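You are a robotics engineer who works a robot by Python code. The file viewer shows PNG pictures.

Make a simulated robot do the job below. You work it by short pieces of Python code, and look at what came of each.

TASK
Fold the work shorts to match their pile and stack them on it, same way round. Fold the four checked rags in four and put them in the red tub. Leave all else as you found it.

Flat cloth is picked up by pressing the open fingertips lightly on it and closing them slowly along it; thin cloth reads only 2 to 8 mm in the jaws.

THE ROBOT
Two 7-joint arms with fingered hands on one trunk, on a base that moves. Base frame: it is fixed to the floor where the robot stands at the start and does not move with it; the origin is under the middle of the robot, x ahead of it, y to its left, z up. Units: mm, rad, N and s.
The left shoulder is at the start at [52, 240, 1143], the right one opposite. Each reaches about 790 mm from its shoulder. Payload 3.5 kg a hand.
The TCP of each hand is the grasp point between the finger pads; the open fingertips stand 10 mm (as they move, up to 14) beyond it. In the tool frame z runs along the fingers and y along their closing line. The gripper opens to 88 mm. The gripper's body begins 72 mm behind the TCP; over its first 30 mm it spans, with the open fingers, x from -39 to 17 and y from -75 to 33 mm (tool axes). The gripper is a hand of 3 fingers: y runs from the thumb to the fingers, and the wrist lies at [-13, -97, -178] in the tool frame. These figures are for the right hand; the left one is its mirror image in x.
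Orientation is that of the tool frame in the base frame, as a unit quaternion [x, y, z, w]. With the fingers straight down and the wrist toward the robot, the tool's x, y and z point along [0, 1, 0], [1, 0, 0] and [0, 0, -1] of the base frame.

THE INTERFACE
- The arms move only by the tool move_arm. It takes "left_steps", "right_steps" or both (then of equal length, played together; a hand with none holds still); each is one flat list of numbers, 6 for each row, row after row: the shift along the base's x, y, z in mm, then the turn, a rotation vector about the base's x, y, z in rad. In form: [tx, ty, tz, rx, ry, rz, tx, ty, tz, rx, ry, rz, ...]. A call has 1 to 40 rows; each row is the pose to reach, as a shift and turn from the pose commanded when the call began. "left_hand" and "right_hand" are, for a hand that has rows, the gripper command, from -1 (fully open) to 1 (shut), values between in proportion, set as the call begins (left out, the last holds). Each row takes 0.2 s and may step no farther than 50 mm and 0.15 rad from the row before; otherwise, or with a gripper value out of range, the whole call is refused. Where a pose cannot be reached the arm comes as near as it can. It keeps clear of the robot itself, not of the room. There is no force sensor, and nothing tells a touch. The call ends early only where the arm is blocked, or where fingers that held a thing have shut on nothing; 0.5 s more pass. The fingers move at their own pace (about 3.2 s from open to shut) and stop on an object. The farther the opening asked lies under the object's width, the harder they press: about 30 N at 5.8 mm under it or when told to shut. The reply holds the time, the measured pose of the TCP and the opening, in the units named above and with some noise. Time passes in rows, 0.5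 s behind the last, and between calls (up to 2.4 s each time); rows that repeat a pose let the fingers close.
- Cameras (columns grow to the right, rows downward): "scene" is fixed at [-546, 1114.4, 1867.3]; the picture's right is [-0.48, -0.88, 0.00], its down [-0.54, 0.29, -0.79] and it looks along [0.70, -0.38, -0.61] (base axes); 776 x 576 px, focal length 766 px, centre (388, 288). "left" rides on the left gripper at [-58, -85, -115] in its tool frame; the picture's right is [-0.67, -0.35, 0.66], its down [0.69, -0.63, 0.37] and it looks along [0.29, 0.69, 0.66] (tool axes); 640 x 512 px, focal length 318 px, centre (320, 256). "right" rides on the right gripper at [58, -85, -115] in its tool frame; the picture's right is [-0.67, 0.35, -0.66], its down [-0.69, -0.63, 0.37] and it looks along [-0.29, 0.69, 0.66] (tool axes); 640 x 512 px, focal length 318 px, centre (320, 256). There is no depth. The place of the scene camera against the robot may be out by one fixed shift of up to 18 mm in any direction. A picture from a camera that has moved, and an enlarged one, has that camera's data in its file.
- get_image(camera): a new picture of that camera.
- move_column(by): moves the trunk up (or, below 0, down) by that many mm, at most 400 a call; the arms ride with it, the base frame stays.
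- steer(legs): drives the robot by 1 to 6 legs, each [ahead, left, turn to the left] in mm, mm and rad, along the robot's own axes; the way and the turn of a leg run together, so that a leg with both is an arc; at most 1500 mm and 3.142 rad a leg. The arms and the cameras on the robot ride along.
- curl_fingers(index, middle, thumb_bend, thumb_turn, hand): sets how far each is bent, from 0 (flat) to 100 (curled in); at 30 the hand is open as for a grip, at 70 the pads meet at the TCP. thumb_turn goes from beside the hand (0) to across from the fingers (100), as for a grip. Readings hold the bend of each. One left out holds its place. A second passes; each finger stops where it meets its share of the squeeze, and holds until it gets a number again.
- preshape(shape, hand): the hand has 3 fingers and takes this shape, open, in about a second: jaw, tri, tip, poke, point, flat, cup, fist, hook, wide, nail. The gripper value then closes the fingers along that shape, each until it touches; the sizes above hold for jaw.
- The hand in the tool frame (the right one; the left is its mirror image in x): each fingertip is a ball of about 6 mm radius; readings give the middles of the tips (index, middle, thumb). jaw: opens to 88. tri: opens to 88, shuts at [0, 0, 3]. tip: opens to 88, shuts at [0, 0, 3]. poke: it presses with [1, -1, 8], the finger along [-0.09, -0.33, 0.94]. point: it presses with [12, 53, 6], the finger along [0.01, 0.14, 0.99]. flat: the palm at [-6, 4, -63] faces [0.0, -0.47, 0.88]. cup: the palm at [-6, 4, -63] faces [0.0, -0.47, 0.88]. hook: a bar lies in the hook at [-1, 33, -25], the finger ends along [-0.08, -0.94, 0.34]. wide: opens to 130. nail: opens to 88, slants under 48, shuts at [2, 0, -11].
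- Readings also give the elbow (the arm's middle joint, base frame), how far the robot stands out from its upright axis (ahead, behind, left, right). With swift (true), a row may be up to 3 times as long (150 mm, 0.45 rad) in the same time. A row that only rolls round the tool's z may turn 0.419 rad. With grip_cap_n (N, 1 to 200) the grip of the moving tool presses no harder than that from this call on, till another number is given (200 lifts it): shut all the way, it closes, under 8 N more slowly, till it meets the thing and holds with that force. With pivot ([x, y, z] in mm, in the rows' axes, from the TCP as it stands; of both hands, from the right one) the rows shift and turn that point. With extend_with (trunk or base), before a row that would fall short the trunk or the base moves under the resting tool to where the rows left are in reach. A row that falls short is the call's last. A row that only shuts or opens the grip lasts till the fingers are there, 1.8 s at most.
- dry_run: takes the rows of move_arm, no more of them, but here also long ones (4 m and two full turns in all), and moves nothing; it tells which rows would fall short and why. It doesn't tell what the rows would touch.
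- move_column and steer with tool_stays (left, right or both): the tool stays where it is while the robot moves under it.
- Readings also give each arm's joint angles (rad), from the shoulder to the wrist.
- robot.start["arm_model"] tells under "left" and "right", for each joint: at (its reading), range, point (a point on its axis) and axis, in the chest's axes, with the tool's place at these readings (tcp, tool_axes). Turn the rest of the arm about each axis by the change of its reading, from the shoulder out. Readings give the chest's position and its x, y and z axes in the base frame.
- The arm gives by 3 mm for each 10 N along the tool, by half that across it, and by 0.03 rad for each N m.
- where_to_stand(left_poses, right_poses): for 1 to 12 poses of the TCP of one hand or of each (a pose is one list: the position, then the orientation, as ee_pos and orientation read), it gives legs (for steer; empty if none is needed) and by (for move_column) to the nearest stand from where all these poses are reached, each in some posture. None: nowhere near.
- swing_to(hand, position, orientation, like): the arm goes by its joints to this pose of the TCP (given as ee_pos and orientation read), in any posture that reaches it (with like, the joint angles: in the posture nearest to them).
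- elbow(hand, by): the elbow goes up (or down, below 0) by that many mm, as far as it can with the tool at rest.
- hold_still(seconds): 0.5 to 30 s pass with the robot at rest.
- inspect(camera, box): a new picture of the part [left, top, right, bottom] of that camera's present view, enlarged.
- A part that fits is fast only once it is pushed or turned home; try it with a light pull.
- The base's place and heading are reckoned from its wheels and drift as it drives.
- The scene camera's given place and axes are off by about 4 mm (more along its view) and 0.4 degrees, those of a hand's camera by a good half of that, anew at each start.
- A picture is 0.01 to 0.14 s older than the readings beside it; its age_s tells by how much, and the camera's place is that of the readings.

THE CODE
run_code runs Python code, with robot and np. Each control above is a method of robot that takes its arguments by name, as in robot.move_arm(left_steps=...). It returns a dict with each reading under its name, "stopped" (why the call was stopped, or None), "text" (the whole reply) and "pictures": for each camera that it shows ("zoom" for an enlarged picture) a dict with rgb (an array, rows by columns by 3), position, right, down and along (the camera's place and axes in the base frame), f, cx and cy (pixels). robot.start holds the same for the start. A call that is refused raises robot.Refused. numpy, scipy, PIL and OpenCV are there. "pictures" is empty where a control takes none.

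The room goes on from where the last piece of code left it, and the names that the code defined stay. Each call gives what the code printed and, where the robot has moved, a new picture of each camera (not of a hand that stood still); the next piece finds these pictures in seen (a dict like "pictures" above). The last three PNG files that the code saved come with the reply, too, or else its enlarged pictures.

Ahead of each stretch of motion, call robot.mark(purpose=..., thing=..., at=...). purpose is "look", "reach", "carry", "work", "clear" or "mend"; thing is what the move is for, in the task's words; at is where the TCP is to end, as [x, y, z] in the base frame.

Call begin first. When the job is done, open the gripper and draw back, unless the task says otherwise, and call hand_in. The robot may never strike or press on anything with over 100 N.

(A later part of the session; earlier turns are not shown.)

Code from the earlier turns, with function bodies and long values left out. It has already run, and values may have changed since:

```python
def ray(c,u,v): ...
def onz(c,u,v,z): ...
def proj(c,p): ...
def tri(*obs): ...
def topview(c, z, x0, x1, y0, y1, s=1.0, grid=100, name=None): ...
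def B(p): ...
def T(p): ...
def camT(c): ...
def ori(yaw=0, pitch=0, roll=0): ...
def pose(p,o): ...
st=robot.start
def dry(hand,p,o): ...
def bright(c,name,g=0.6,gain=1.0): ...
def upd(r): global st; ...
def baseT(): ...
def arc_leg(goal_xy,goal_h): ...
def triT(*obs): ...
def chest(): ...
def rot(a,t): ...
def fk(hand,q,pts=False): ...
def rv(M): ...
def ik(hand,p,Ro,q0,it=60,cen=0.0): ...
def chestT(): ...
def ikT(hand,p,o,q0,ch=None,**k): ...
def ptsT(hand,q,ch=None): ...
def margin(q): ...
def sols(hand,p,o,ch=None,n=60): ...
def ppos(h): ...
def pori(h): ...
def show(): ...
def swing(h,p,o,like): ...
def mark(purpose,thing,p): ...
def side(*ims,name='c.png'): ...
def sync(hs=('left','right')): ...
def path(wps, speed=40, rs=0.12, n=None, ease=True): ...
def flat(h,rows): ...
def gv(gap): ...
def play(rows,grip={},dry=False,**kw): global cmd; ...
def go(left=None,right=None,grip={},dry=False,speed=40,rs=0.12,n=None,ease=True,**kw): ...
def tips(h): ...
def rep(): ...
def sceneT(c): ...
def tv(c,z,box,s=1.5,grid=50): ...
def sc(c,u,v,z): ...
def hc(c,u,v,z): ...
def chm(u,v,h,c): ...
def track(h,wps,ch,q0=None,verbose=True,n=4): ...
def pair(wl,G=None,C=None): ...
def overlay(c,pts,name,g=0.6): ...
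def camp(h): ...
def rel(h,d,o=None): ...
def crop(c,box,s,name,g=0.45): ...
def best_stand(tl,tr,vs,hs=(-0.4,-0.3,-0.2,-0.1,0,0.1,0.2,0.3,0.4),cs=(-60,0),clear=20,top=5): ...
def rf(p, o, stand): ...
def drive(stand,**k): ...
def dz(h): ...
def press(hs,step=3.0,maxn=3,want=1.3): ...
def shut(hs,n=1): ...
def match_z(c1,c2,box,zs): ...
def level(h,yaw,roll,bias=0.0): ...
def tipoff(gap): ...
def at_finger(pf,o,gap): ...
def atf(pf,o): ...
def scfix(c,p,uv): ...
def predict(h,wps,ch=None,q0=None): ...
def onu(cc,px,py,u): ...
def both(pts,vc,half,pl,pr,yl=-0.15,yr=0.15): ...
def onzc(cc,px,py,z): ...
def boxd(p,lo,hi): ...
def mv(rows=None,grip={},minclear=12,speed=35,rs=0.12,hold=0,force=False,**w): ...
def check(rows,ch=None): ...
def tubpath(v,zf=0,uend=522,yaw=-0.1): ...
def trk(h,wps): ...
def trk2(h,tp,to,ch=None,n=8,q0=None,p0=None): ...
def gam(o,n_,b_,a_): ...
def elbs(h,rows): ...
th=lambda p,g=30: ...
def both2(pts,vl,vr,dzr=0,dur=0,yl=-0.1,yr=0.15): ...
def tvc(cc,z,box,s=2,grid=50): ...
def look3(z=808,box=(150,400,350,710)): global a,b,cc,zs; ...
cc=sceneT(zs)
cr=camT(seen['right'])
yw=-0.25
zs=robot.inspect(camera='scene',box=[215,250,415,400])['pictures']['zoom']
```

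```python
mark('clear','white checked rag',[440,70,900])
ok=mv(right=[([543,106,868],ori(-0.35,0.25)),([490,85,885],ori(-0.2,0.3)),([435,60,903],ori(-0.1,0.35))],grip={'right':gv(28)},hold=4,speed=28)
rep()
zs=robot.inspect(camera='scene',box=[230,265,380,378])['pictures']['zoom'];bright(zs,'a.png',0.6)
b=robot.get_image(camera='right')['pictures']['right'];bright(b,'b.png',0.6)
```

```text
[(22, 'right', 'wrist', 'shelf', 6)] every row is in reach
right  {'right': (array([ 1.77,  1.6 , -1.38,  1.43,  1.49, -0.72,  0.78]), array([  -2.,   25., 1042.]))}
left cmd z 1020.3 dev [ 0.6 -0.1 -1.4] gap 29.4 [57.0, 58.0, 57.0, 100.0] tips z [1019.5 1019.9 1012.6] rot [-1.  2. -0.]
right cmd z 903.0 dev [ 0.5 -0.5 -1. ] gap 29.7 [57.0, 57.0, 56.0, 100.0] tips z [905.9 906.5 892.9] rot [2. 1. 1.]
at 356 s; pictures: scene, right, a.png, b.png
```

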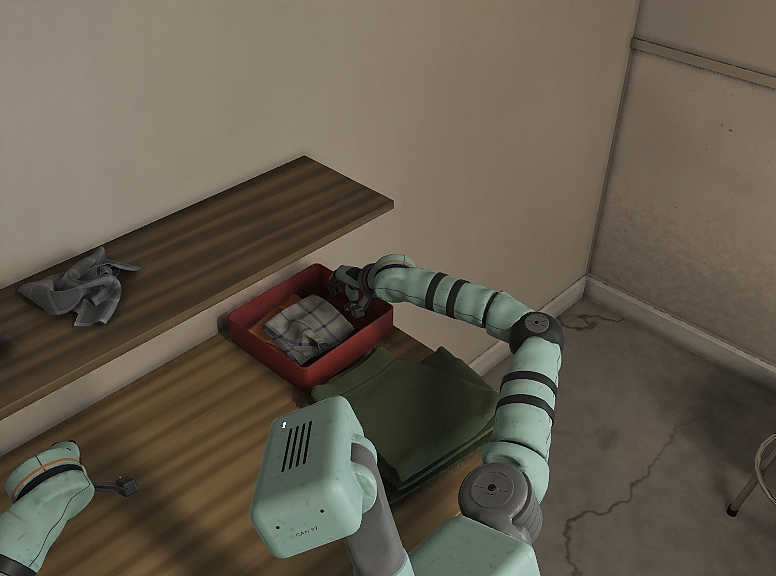

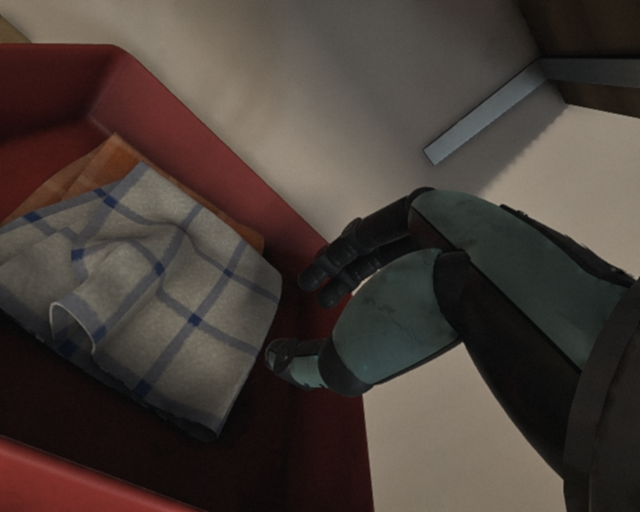

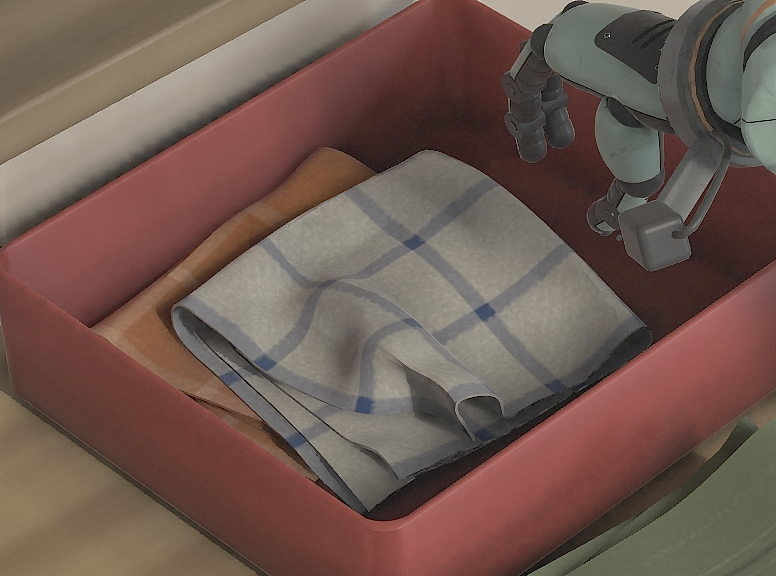

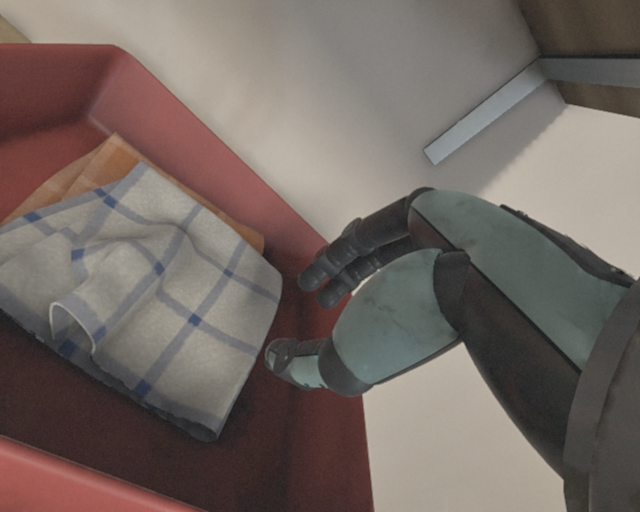

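```python
cc,e=scfix(zs,tips('right')[0],(531,148));print(e)
zb=robot.inspect(camera='right',box=[0,170,250,400])['pictures']['zoom'];bright(zb,'a.png',0.55,1.1)
cr=camT(b)
for k,(a_,b_) in {'crestL':((458,405),(52,305)),'tip':((478,440),(55,341)),'footR':((503,418),(94,353)),'x1':((365,405),(78,255)),'x2':((265,364),(110,201)),'m':((484,313),(194,321)),'ridgeL':((180,310),(141,164)),'ridgeR':((428,151),(281,275)),'nearR':((650,340),(217,438))}.items():
    print(k,tri((cc,*a_),(cr,*b_)))
side(tvc(cc,825,(380,610,0,240),3,25),tv(b,825,(380,610,0,240),3,25),name='b.png')
```

```text
[ -7.17 -13.66   4.08]
crestL (array([413. , 142.8, 845.4]), [0.4, 0.4])
tip (array([415.4, 133.2, 819.9]), [1.4, 1.4])
footR (array([418.9, 117.3, 819.7]), [1.7, 1.7])
x1 (array([458. , 154.7, 824.5]), [0.4, 0.4])
x2 (array([505.2, 168. , 825.5]), [0.6, 0.6])
m (array([465.1,  84.6, 825.6]), [0.5, 0.5])
ridgeL (array([549.8, 176. , 832.4]), [0.8, 0.8])
ridgeR (array([557. ,  36.4, 833.6]), [0.3, 0.3])
nearR (array([416.6,  38. , 812.7]), [0.6, 0.6])
at 356 s; pictures: a.png, b.png
```

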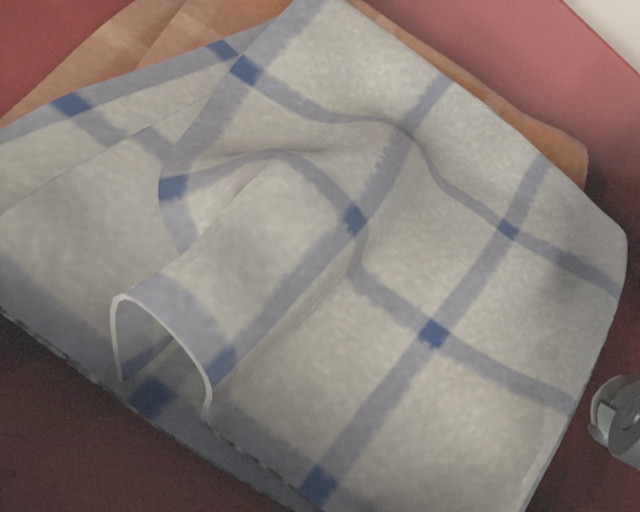

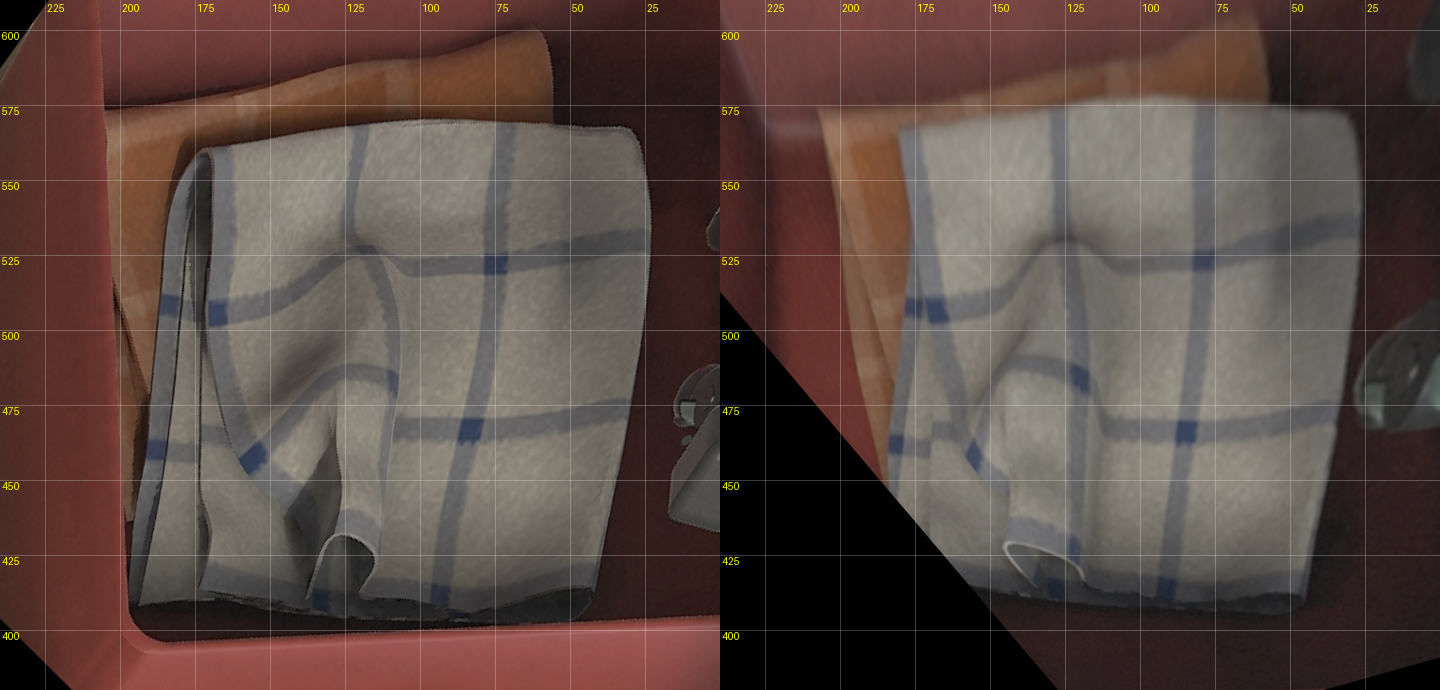

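```python
for yw,rl,pt in[(-1.3,0.3,0),(-1.1,0.3,0),(-1.1,0.2,0.15),(-0.9,0.2,0.1),(1.2,-0.35,0),(1.0,-0.3,0.1),(1.2,-0.5,-0.1)]:
    o=ori(yw,pt,rl);rows=path(dict(right=[([425,131,868],o),([428,131,835],o)]),30,0.12)
    w,qe=check(rows);r=robot.dry_run(right_steps=flat('right',rows['right']))
    print(yw,rl,pt,o.as_matrix()[:,2].round(2),w,qe['right'],r['text'].split('\n')[0][:150])
```

```text
-1.3 0.3 0 [ 0.28  0.08 -0.96] [(22, 'right', 'wrist', 'shelf', 10)] (array([ 1.88,  1.26, -1.49,  1.41,  1.58, -1.7 ,  2.56]), array([  81.,   85., 1029.])) every row is in reach
-1.1 0.3 0 [ 0.26  0.13 -0.96] [(29, 'right', 'wrist', 'shelf', 8)] (array([ 1.85,  1.33, -1.47,  1.46,  1.51, -1.51,  2.32]), array([  66.,   70., 1029.])) every row is in reach
-1.1 0.2 0.15 [ 0.24 -0.04 -0.97] [(36, 'right', 'wrist', 'shelf', 8)] (array([ 1.86,  1.26, -1.48,  1.47,  1.44, -1.68,  2.39]), array([  79.,   83., 1025.])) every row is in reach
-0.9 0.2 0.1 [ 0.22  0.05 -0.98] [(37, 'right', 'wrist', 'shelf', 6)] (array([ 1.84,  1.34, -1.47,  1.5 ,  1.41, -1.46,  2.11]), array([  62.,   67., 1028.])) every row is in reach
1.2 -0.35 0 [ 0.32 -0.12 -0.94] [(14, 'right', 'wrist', 'shelf', 11)] (array([ 1.63,  1.32, -1.14,  1.04,  2.47, -1.24, -1.  ]), array([ 60.,  60., 995.])) every row is in reach
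1.0 -0.3 0.1 [ 0.3  -0.08 -0.95] [(28, 'right', 'wrist', 'shelf', 9)] (array([ 1.59,  1.38, -1.16,  1.14,  2.42, -1.06, -0.84]), array([ 45.,  48., 997.])) every row is in reach
1.2 -0.5 -0.1 [ 0.42 -0.26 -0.87] [(20, 'right', 'palm', 'tub', 13)] (array([ 1.64,  1.39, -1.21,  1.24,  2.26, -1.05, -0.99]), array([  45.,   48., 1005.])) every row is in reach
at 356 s; pictures: scene
```

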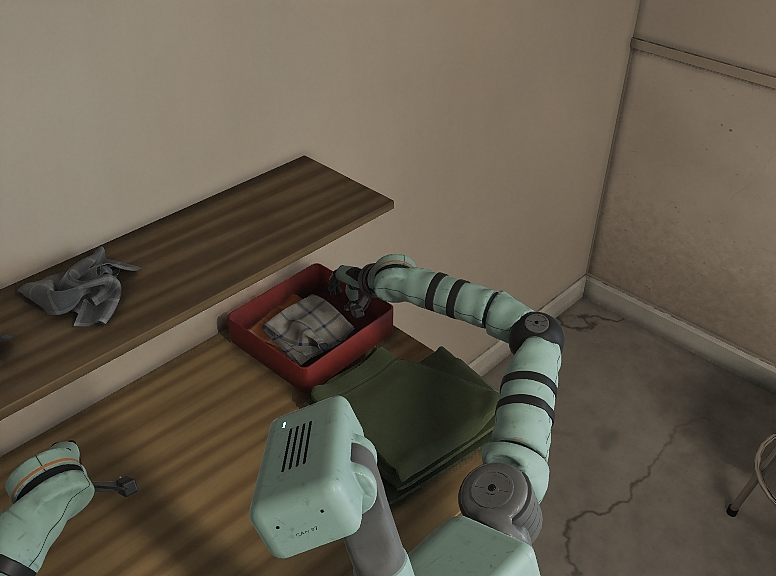

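```python
mark('mend','white checked rag',[432,131,836])
o=ori(-1.3,0.05,0.3)
ok=mv(right=[([426,131,868],o),([432,131,837],o)],grip={'right':gv(40)},speed=28,rs=0.135)
shut(['right']);rep();print(st['right_fingertips'])
zs=robot.inspect(camera='scene',box=[230,265,380,378])['pictures']['zoom'];bright(zs,'a.png',0.6)
b=robot.get_image(camera='right')['pictures']['right'];bright(b,'b.png',0.6)
```

```text
[(27, 'right', 'wrist', 'shelf', 9)] every row is in reach
right  {'right': (array([ 1.87,  1.24, -1.48,  1.41,  1.54, -1.73,  2.58]), array([  85.,   89., 1026.]))}
left cmd z 1020.3 dev [ 0.4  0.2 -1.2] gap 29.4 [57.0, 58.0, 57.0, 100.0] tips z [1019.7 1020.1 1012.8] rot [-1.  2. -0.]
right cmd z 837.0 dev [-0.  -0.1 -1.1] gap 0.0 [70.0, 71.0, 70.0, 100.0] tips z [833.  829.2 832.4] rot [-1.  3.  2.]
[[5.2, 1.9, 4.7], [-9.9, 1.1, 4.0], [-0.1, -8.2, 3.2]]
at 362 s; pictures: scene, right, a.png, b.png
```

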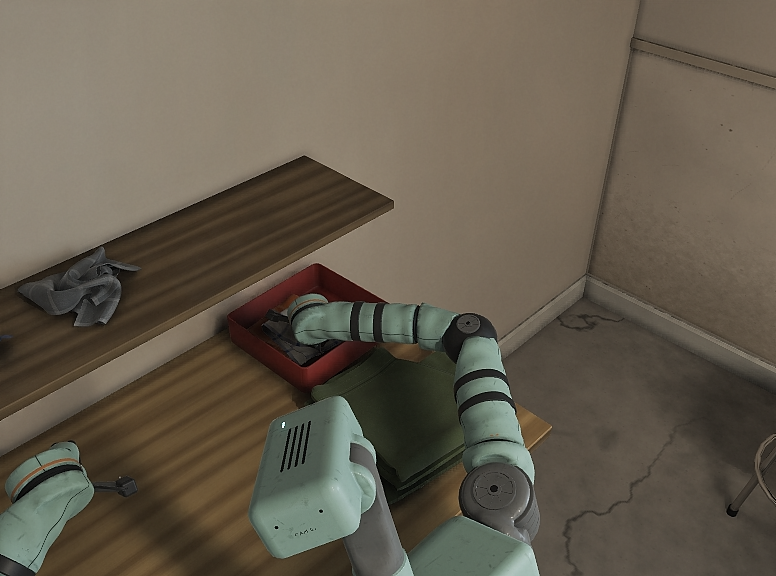

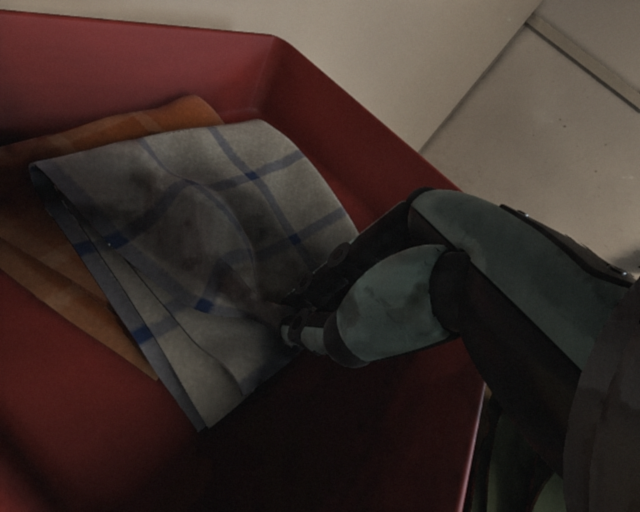

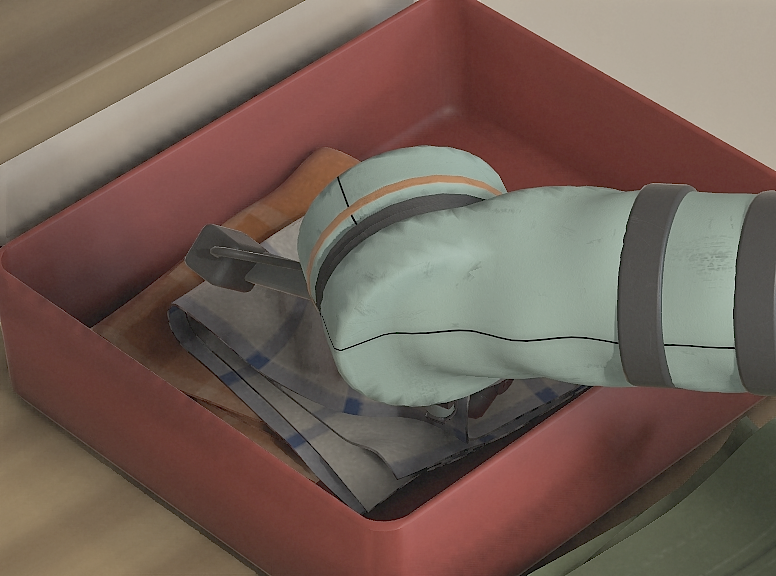

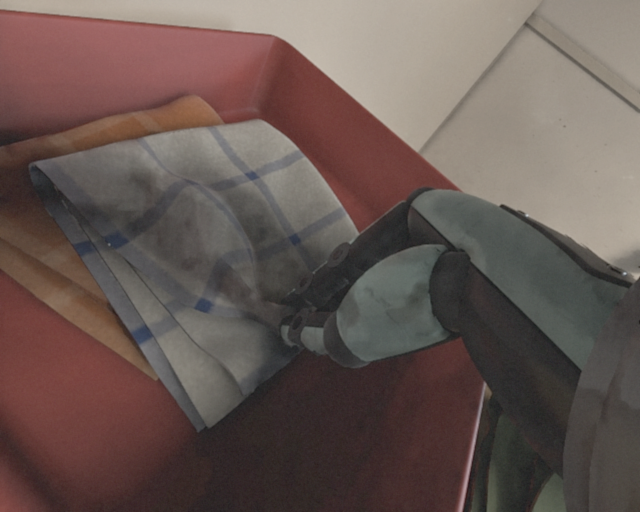

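```python
o2=ori(-1.3,-0.15,0.36)
ok=mv(right=[([430,134,858],o2)],speed=12)
b=robot.get_image(camera='right')['pictures']['right'];bright(b,'b.png',0.55)
ok=mv(right=[([424,140,866],ori(-1.3,-0.1,0.4)),([400,125,905],ori(-0.9,0.2,0.35))],grip={'right':gv(44)},hold=5,speed=22)
rep()
zs=robot.inspect(camera='scene',box=[230,265,380,378])['pictures']['zoom'];bright(zs,'a.png',0.6)
b=robot.get_image(camera='right')['pictures']['right'];bright(b,'c.png',0.6)
```

```text
[(21, 'right', 'wrist', 'shelf', 1)] every row is in reach
right  {'right': (array([ 1.87,  1.3 , -1.4 ,  1.37,  1.68, -1.65,  2.48]), array([  72.,   77., 1033.]))}
[(21, 'right', 'wrist', 'shelf', 0)] every row is in reach
right  {'right': (array([ 1.88,  1.54, -1.4 ,  1.75,  1.34, -1.45,  2.2 ]), array([  14.,   37., 1051.]))}
left cmd z 1020.3 dev [ 0.4  0.1 -1.3] gap 29.4 [57.0, 58.0, 57.0, 100.0] tips z [1019.6 1020.  1012.7] rot [-1.  2. -0.]
right cmd z 905.0 dev [-0.6 -0.6 -1.1] gap 44.4 [50.0, 50.0, 50.0, 100.0] tips z [908.3 903.8 895.6] rot [-3.  1. -2.]
at 367 s; pictures: scene, right, b.png, a.png, c.png
```

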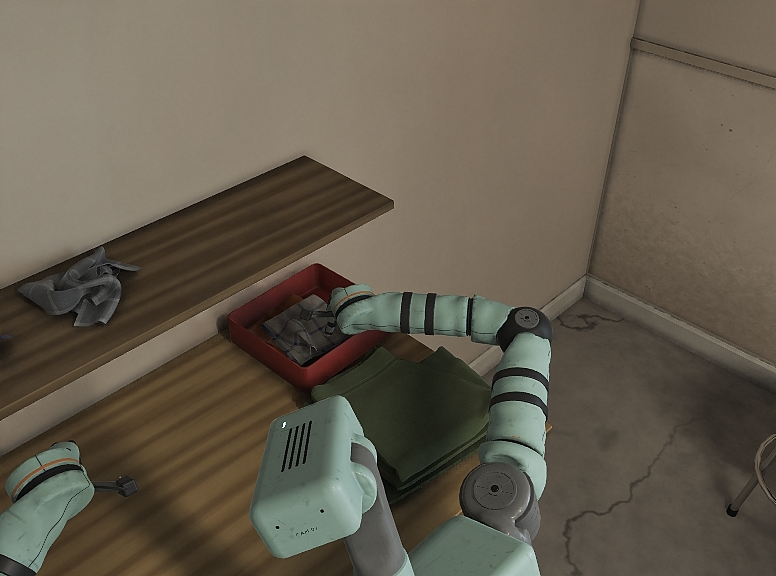

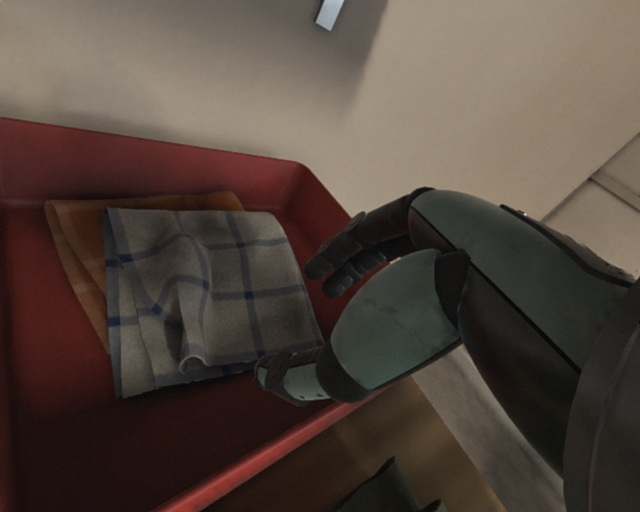

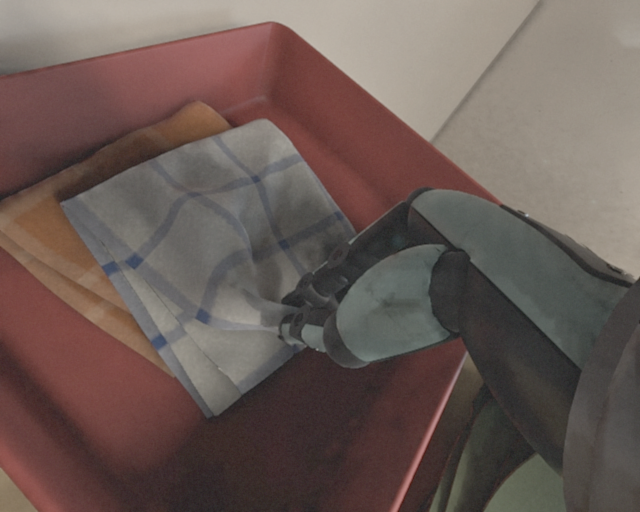

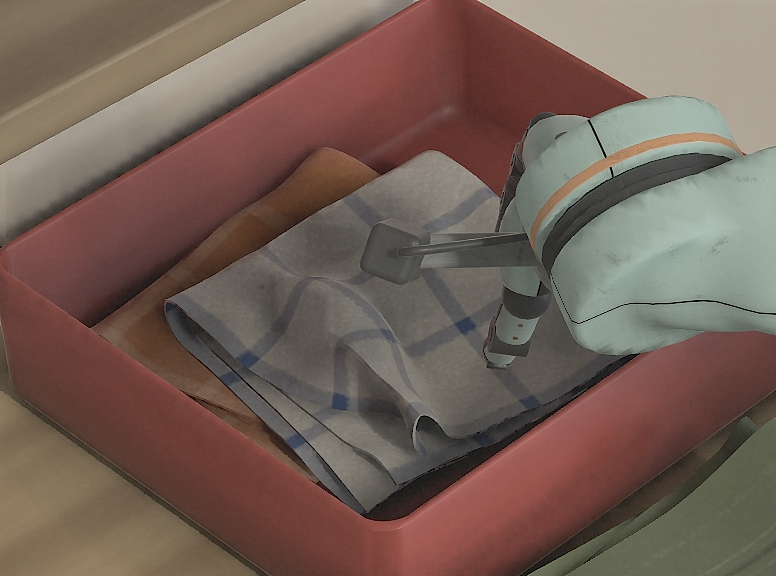

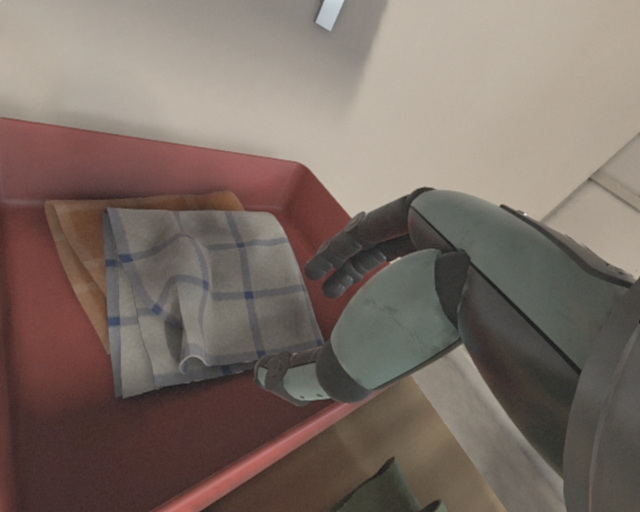

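```python
zb=robot.inspect(camera='right',box=[90,250,270,410])['pictures']['zoom'];bright(zb,'a.png',0.5,1.1)
zs2=robot.inspect(camera='scene',box=[275,315,335,368])['pictures']['zoom'];bright(zs2,'b.png',0.55)
cc,e=scfix(zs,tips('right')[2],(497,355));print(e)
side(tvc(cc,822,(380,610,0,240),3,25),tv(b,822,(380,610,0,240),3,25),name='c.png')
```

```text
[ -5.26 -14.58   5.79]
at 367 s; pictures: a.png, b.png, c.png
```

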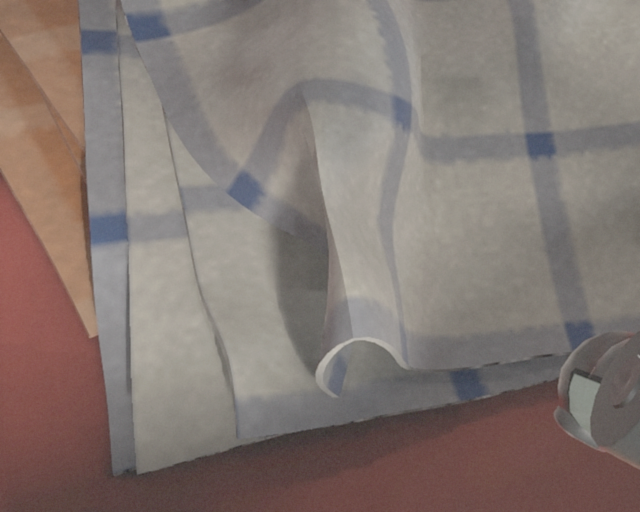

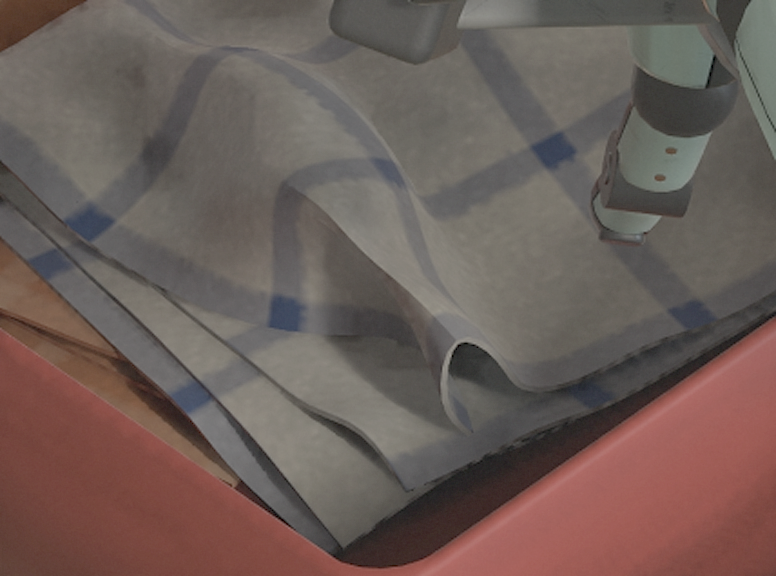

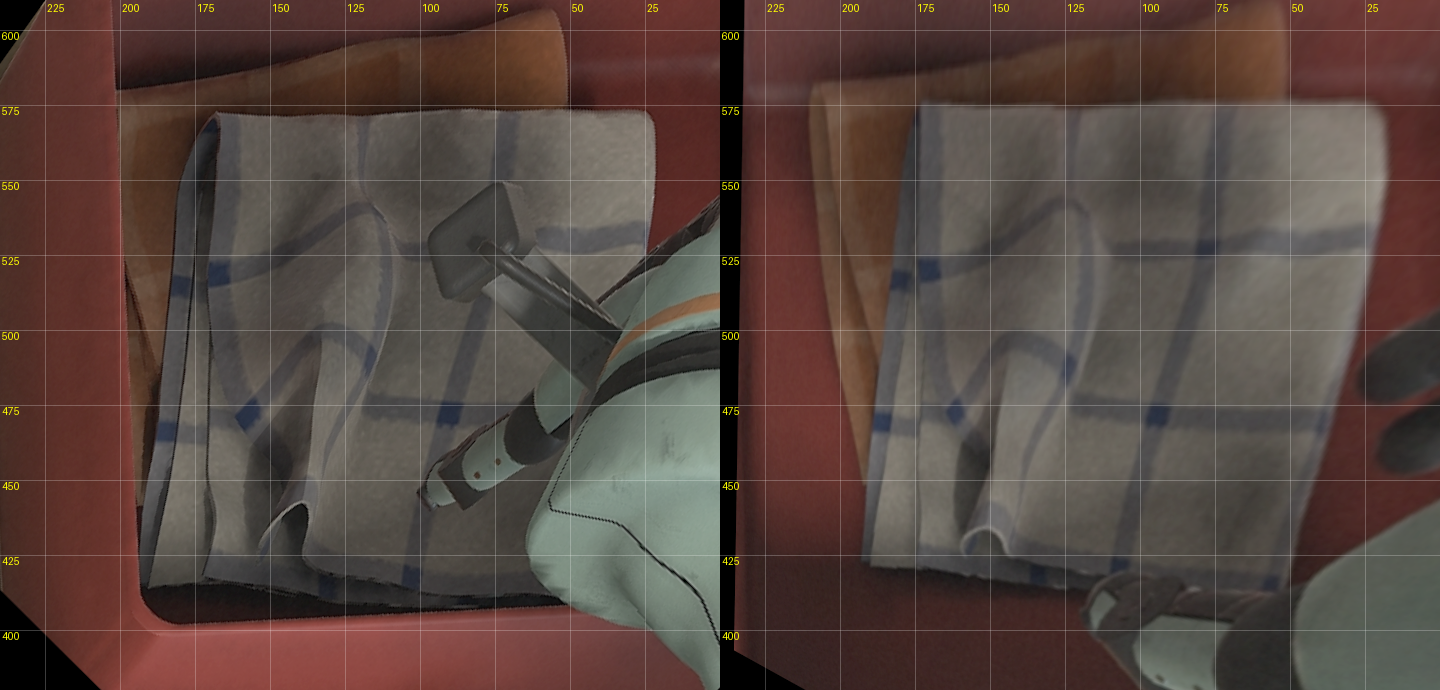

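```python
mark('mend','white checked rag',[437,149,835])
o=ori(-1.3,0.05,0.33)
ok=mv(right=[([430,148,866],o),([436,149,835],o)],grip={'right':gv(36)},speed=25,rs=0.135)
shut(['right']);print(st['right_fingertips'])
ok=mv(right=[([436,143,862],ori(-1.3,0.0,0.45)),([438,130,888],ori(-1.3,-0.05,0.6))],speed=16)
rep();print(st['right_fingertips'])
b=robot.get_image(camera='right')['pictures']['right'];bright(b,'c.png',0.55)
zs=robot.inspect(camera='scene',box=[230,265,380,378])['pictures']['zoom'];bright(zs,'a.png',0.6)
```

```text
[[6.6, 0.8, 2.9], [-10.5, 2.0, 4.0], [-1.3, -7.4, 3.3]]
left cmd z 1020.3 dev [ 0.4  0.1 -1.3] gap 29.4 [57.0, 58.0, 57.0, 100.0] tips z [1019.6 1020.  1012.7] rot [-1.  2. -0.]
right cmd z 888.0 dev [-0.8 -0.6 -1. ] gap 0.0 [71.0, 71.0, 70.0, 100.0] tips z [888.3 877.7 883.9] rot [1. 1. 2.]
[[6.6, 0.8, 2.9], [-10.5, 2.0, 4.0], [-1.3, -7.4, 3.3]]
at 372 s; pictures: scene, right, c.png, a.png
```

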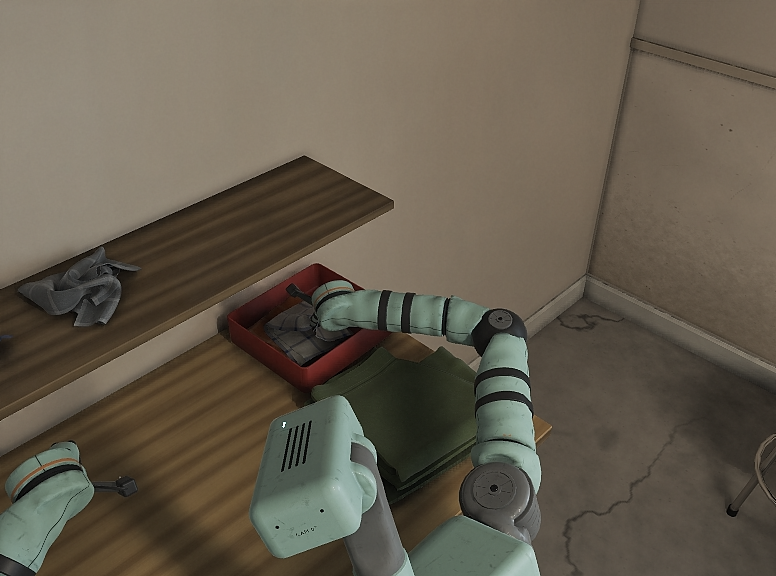

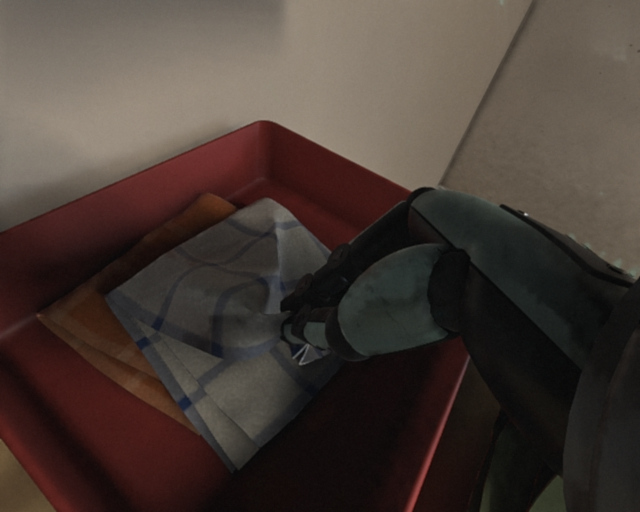

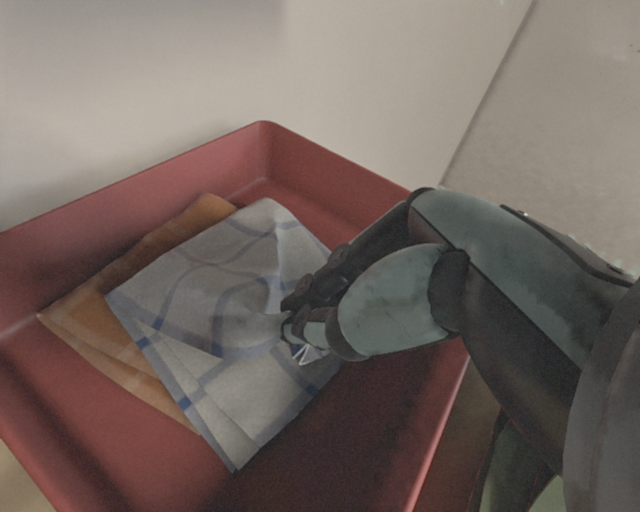

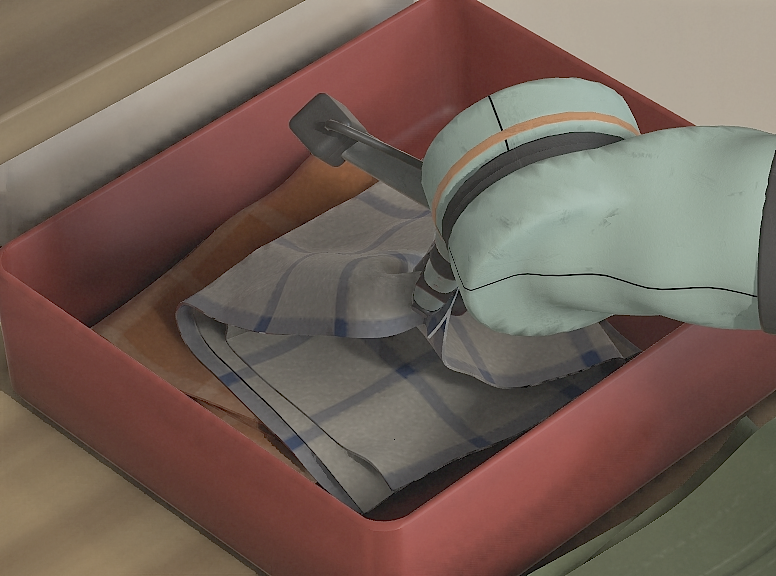

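```python
ok=mv(right=[([428,147,882],ori(-1.3,-0.05,0.5))],speed=16)
mark('clear','white checked rag',[375,135,925])
ok=mv(right=[([415,150,892],ori(-1.25,0,0.52)),([375,135,925],ori(-0.8,0.25,0.3))],grip={'right':gv(40)},hold=4,speed=22)
rep()
b=robot.get_image(camera='right')['pictures']['right'];bright(b,'c.png',0.55)
zs=robot.inspect(camera='scene',box=[230,265,380,378])['pictures']['zoom'];bright(zs,'a.png',0.6)
```

```text
left cmd z 1020.3 dev [ 0.3  0.  -1.2] gap 29.4 [57.0, 58.0, 57.0, 100.0] tips z [1019.7 1020.1 1012.8] rot [-1.  2. -0.]
right cmd z 925.0 dev [-1.  -0.9 -1.3] gap 39.6 [52.0, 52.0, 53.0, 100.0] tips z [928.7 924.2 913.6] rot [ 0. -2. -1.]
at 377 s; pictures: scene, right, c.png, a.png
```

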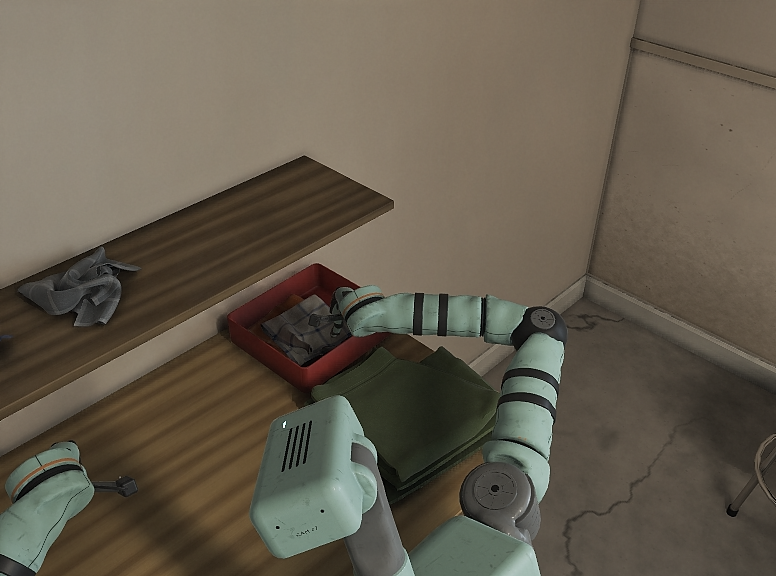

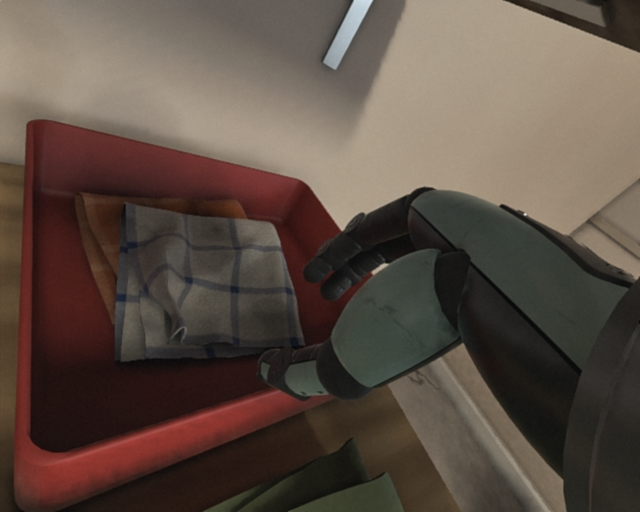

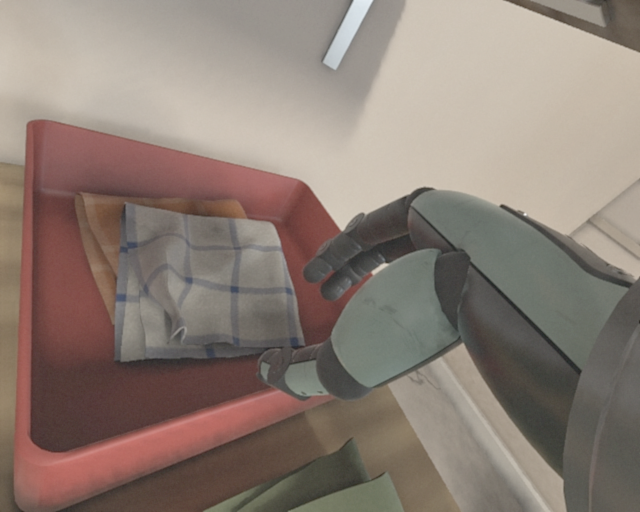

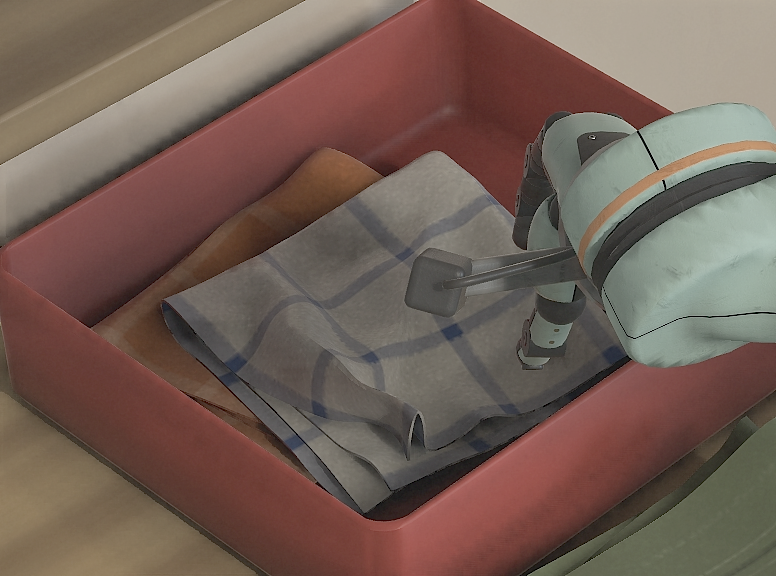

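```python
zb=robot.inspect(camera='right',box=[110,270,230,370])['pictures']['zoom'];bright(zb,'a.png',0.5,1.1)
zs2=robot.inspect(camera='scene',box=[278,318,345,368])['pictures']['zoom'];bright(zs2,'b.png',0.55)
print(tips('right').round(1))
```

```text
[[396.1 119.7 928.7]
 [387.8 109.8 924.2]
 [356.7 153.2 913.6]]
at 377 s; pictures: a.png, b.png
```

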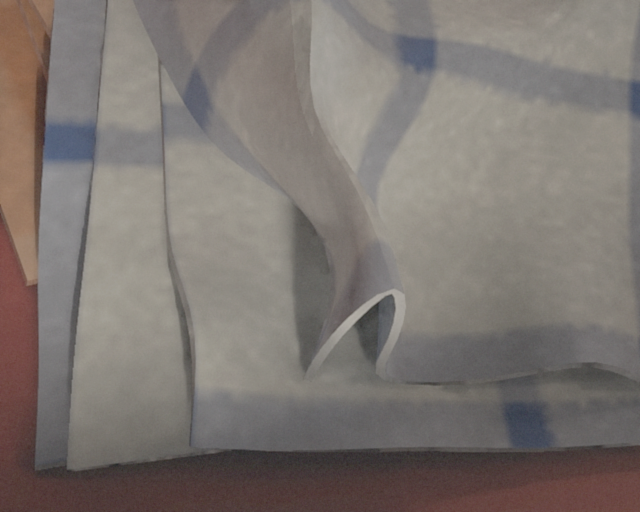

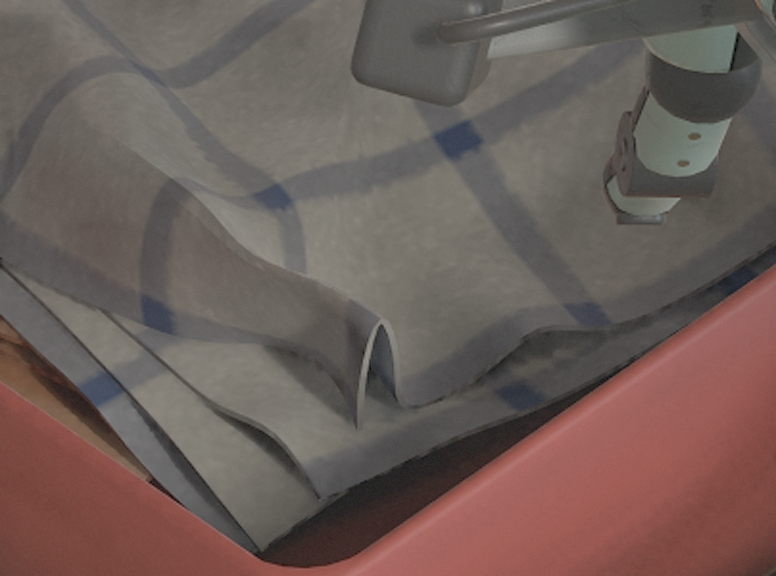

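```python
cc,e=scfix(zs2,tips('right')[2],(637,196));print(e);cr=camT(zb)
for k,(a_,b_) in {'tip':((358,430),(308,377)),'footR':((402,406),(385,380)),'crest':((382,319),(395,292)),'c2':((319,497),(192,444)),'c3':((257,550),(70,470)),'x1':((155,313),(198,100)),'xm':((273,200),(415,53)),'x_2':((518,397),(527,425)),'xb':((97,390),(70,142))}.items():
    print(k,tri((cc,*a_),(cr,*b_)))
s=robot.get_image(camera='scene')['pictures']['scene']
print([hc(b,*p,861) for p in[(35,447),(250,400),(30,125)]])
```

```text
[ -4.56 -12.68   5.22]
tip (array([425.7, 164. , 823.5]), [1.1, 1.1])
footR (array([423.2, 155.4, 825.1]), [0.8, 0.8])
crest (array([418.2, 162.5, 853.4]), [1.2, 1.2])
c2 (array([420.5, 177.6, 820. ]), [1.2, 1.2])
c3 (array([423.1, 189.6, 813.7]), [1.0, 1.0])
x1 (array([467.9, 173.4, 830. ]), [0.2, 0.2])
xm (array([464.1, 148.6, 843.7]), [0.4, 0.4])
x_2 (array([417.7, 134.4, 816.8]), [1.1, 1.1])
xb (array([468.9, 187. , 820. ]), [0.5, 0.5])
[array([369.2, 229.7, 861. ]), array([363.7, 141.8, 861. ]), array([603.8, 240.1, 861. ])]
at 377 s; pictures: none, as the robot has not moved
```

```python
o=ori(0.1,0.4);tt=np.array(st['right_fingertips'][2]);print(tt)
thp=lambda p,o=o:(np.array(p,float)-o.apply(tt),o)
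mark('mend','white checked rag',thp([440,200,832])[0])
ok=mv(right=[thp([398,158,878]),thp([408,158.5,850]),thp([413,158.5,836]),thp([429,158.5,832])],speed=14,rs=0.13,minclear=3)
rep();print(tips('right').round(1))
b=robot.get_image(camera='right')['pictures']['right']
zb=robot.inspect(camera='right',box=[150,250,400,450])['pictures']['zoom'];bright(zb,'a.png',0.5,1.1)
zs2=robot.inspect(camera='scene',box=[268,310,355,375])['pictures']['zoom'];bright(zs2,'b.png',0.55)
```

```text
[ -0.2 -27.5   3.5]
[(25, 'right', 'palm', 'tub', 10)] every row is in reach
right  {'right': (array([ 1.69,  1.46, -1.39,  1.54,  1.18, -0.55,  0.94]), array([  29.,   39., 1017.]))}
left cmd z 1020.3 dev [ 0.2 -0.1 -1. ] gap 29.4 [57.0, 58.0, 57.0, 100.0] tips z [1019.9 1020.3 1013. ] rot [-1.  2. -0.]
right cmd z 845.9 dev [-0.  -0.9 -1.1] gap 39.6 [52.0, 52.0, 53.0, 100.0] tips z [852.1 851.4 830.8] rot [ 3. -0. -1.]
[[477.5 167.7 852.1]
 [479.2 154.1 851.4]
 [429.  157.6 830.8]]
at 380 s; pictures: scene, right, a.png, b.png
```

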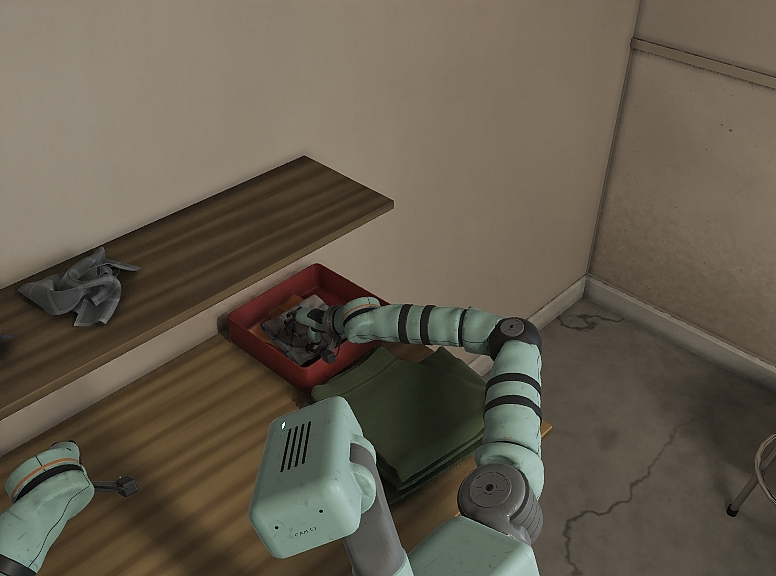

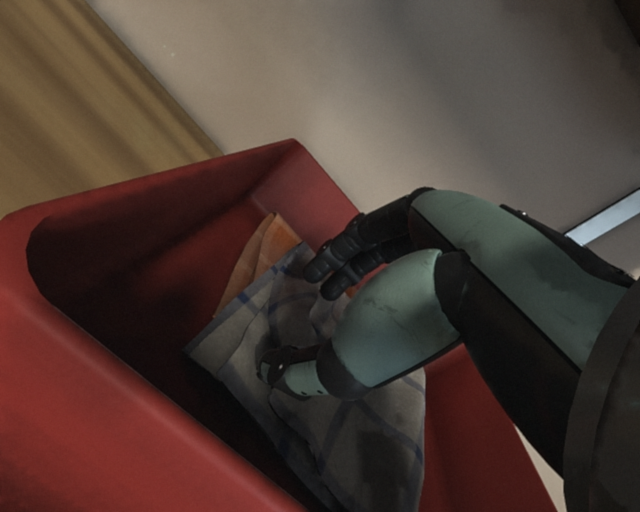

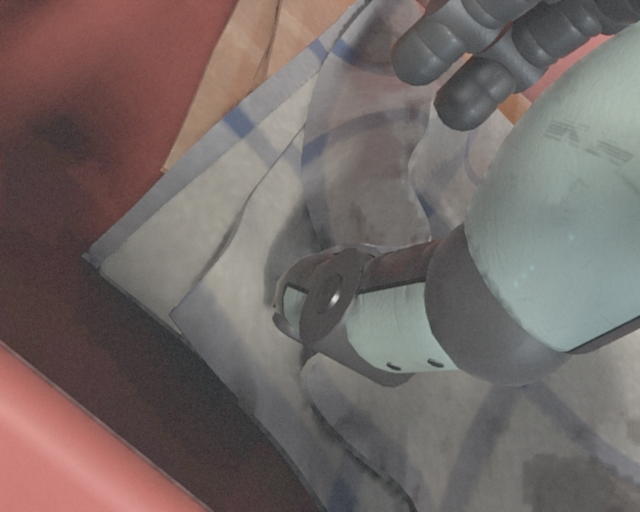

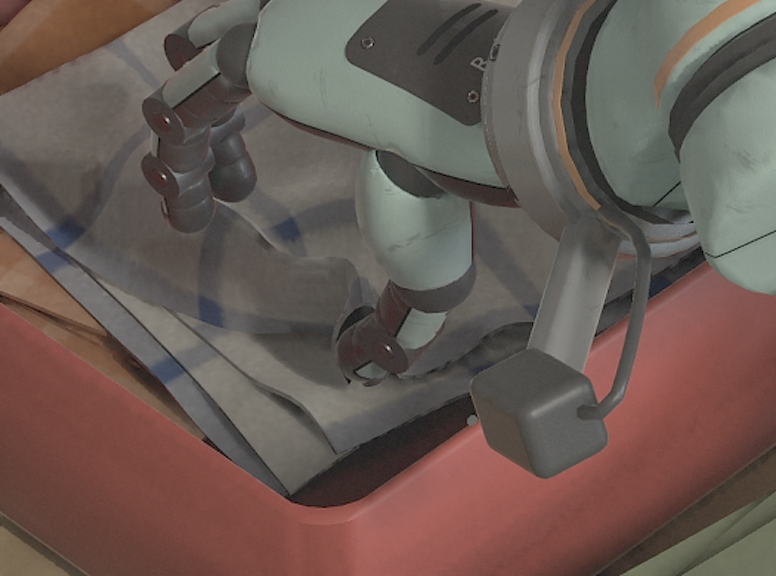

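```python
ok=mv(right=[thp([436,164,830]),thp([440,180,829]),thp([438,200,830]),thp([428,206,850]),thp([400,195,895])],speed=13,rs=0.13,minclear=3)
rep()
b=robot.get_image(camera='right')['pictures']['right'];bright(b,'a.png',0.55)
zs2=robot.inspect(camera='scene',box=[250,285,365,375])['pictures']['zoom'];bright(zs2,'b.png',0.55)
```

```text
left cmd z 1020.3 dev [ 0.2 -0.1 -1.1] gap 29.4 [57.0, 58.0, 57.0, 100.0] tips z [1019.8 1020.2 1012.9] rot [-1.  2. -0.]
right cmd z 908.9 dev [-0.2 -0.9 -1.5] gap 39.6 [52.0, 52.0, 53.0, 100.0] tips z [914.6 914.  893.5] rot [2. 1. 1.]
at 382 s; pictures: scene, right, a.png, b.png
```

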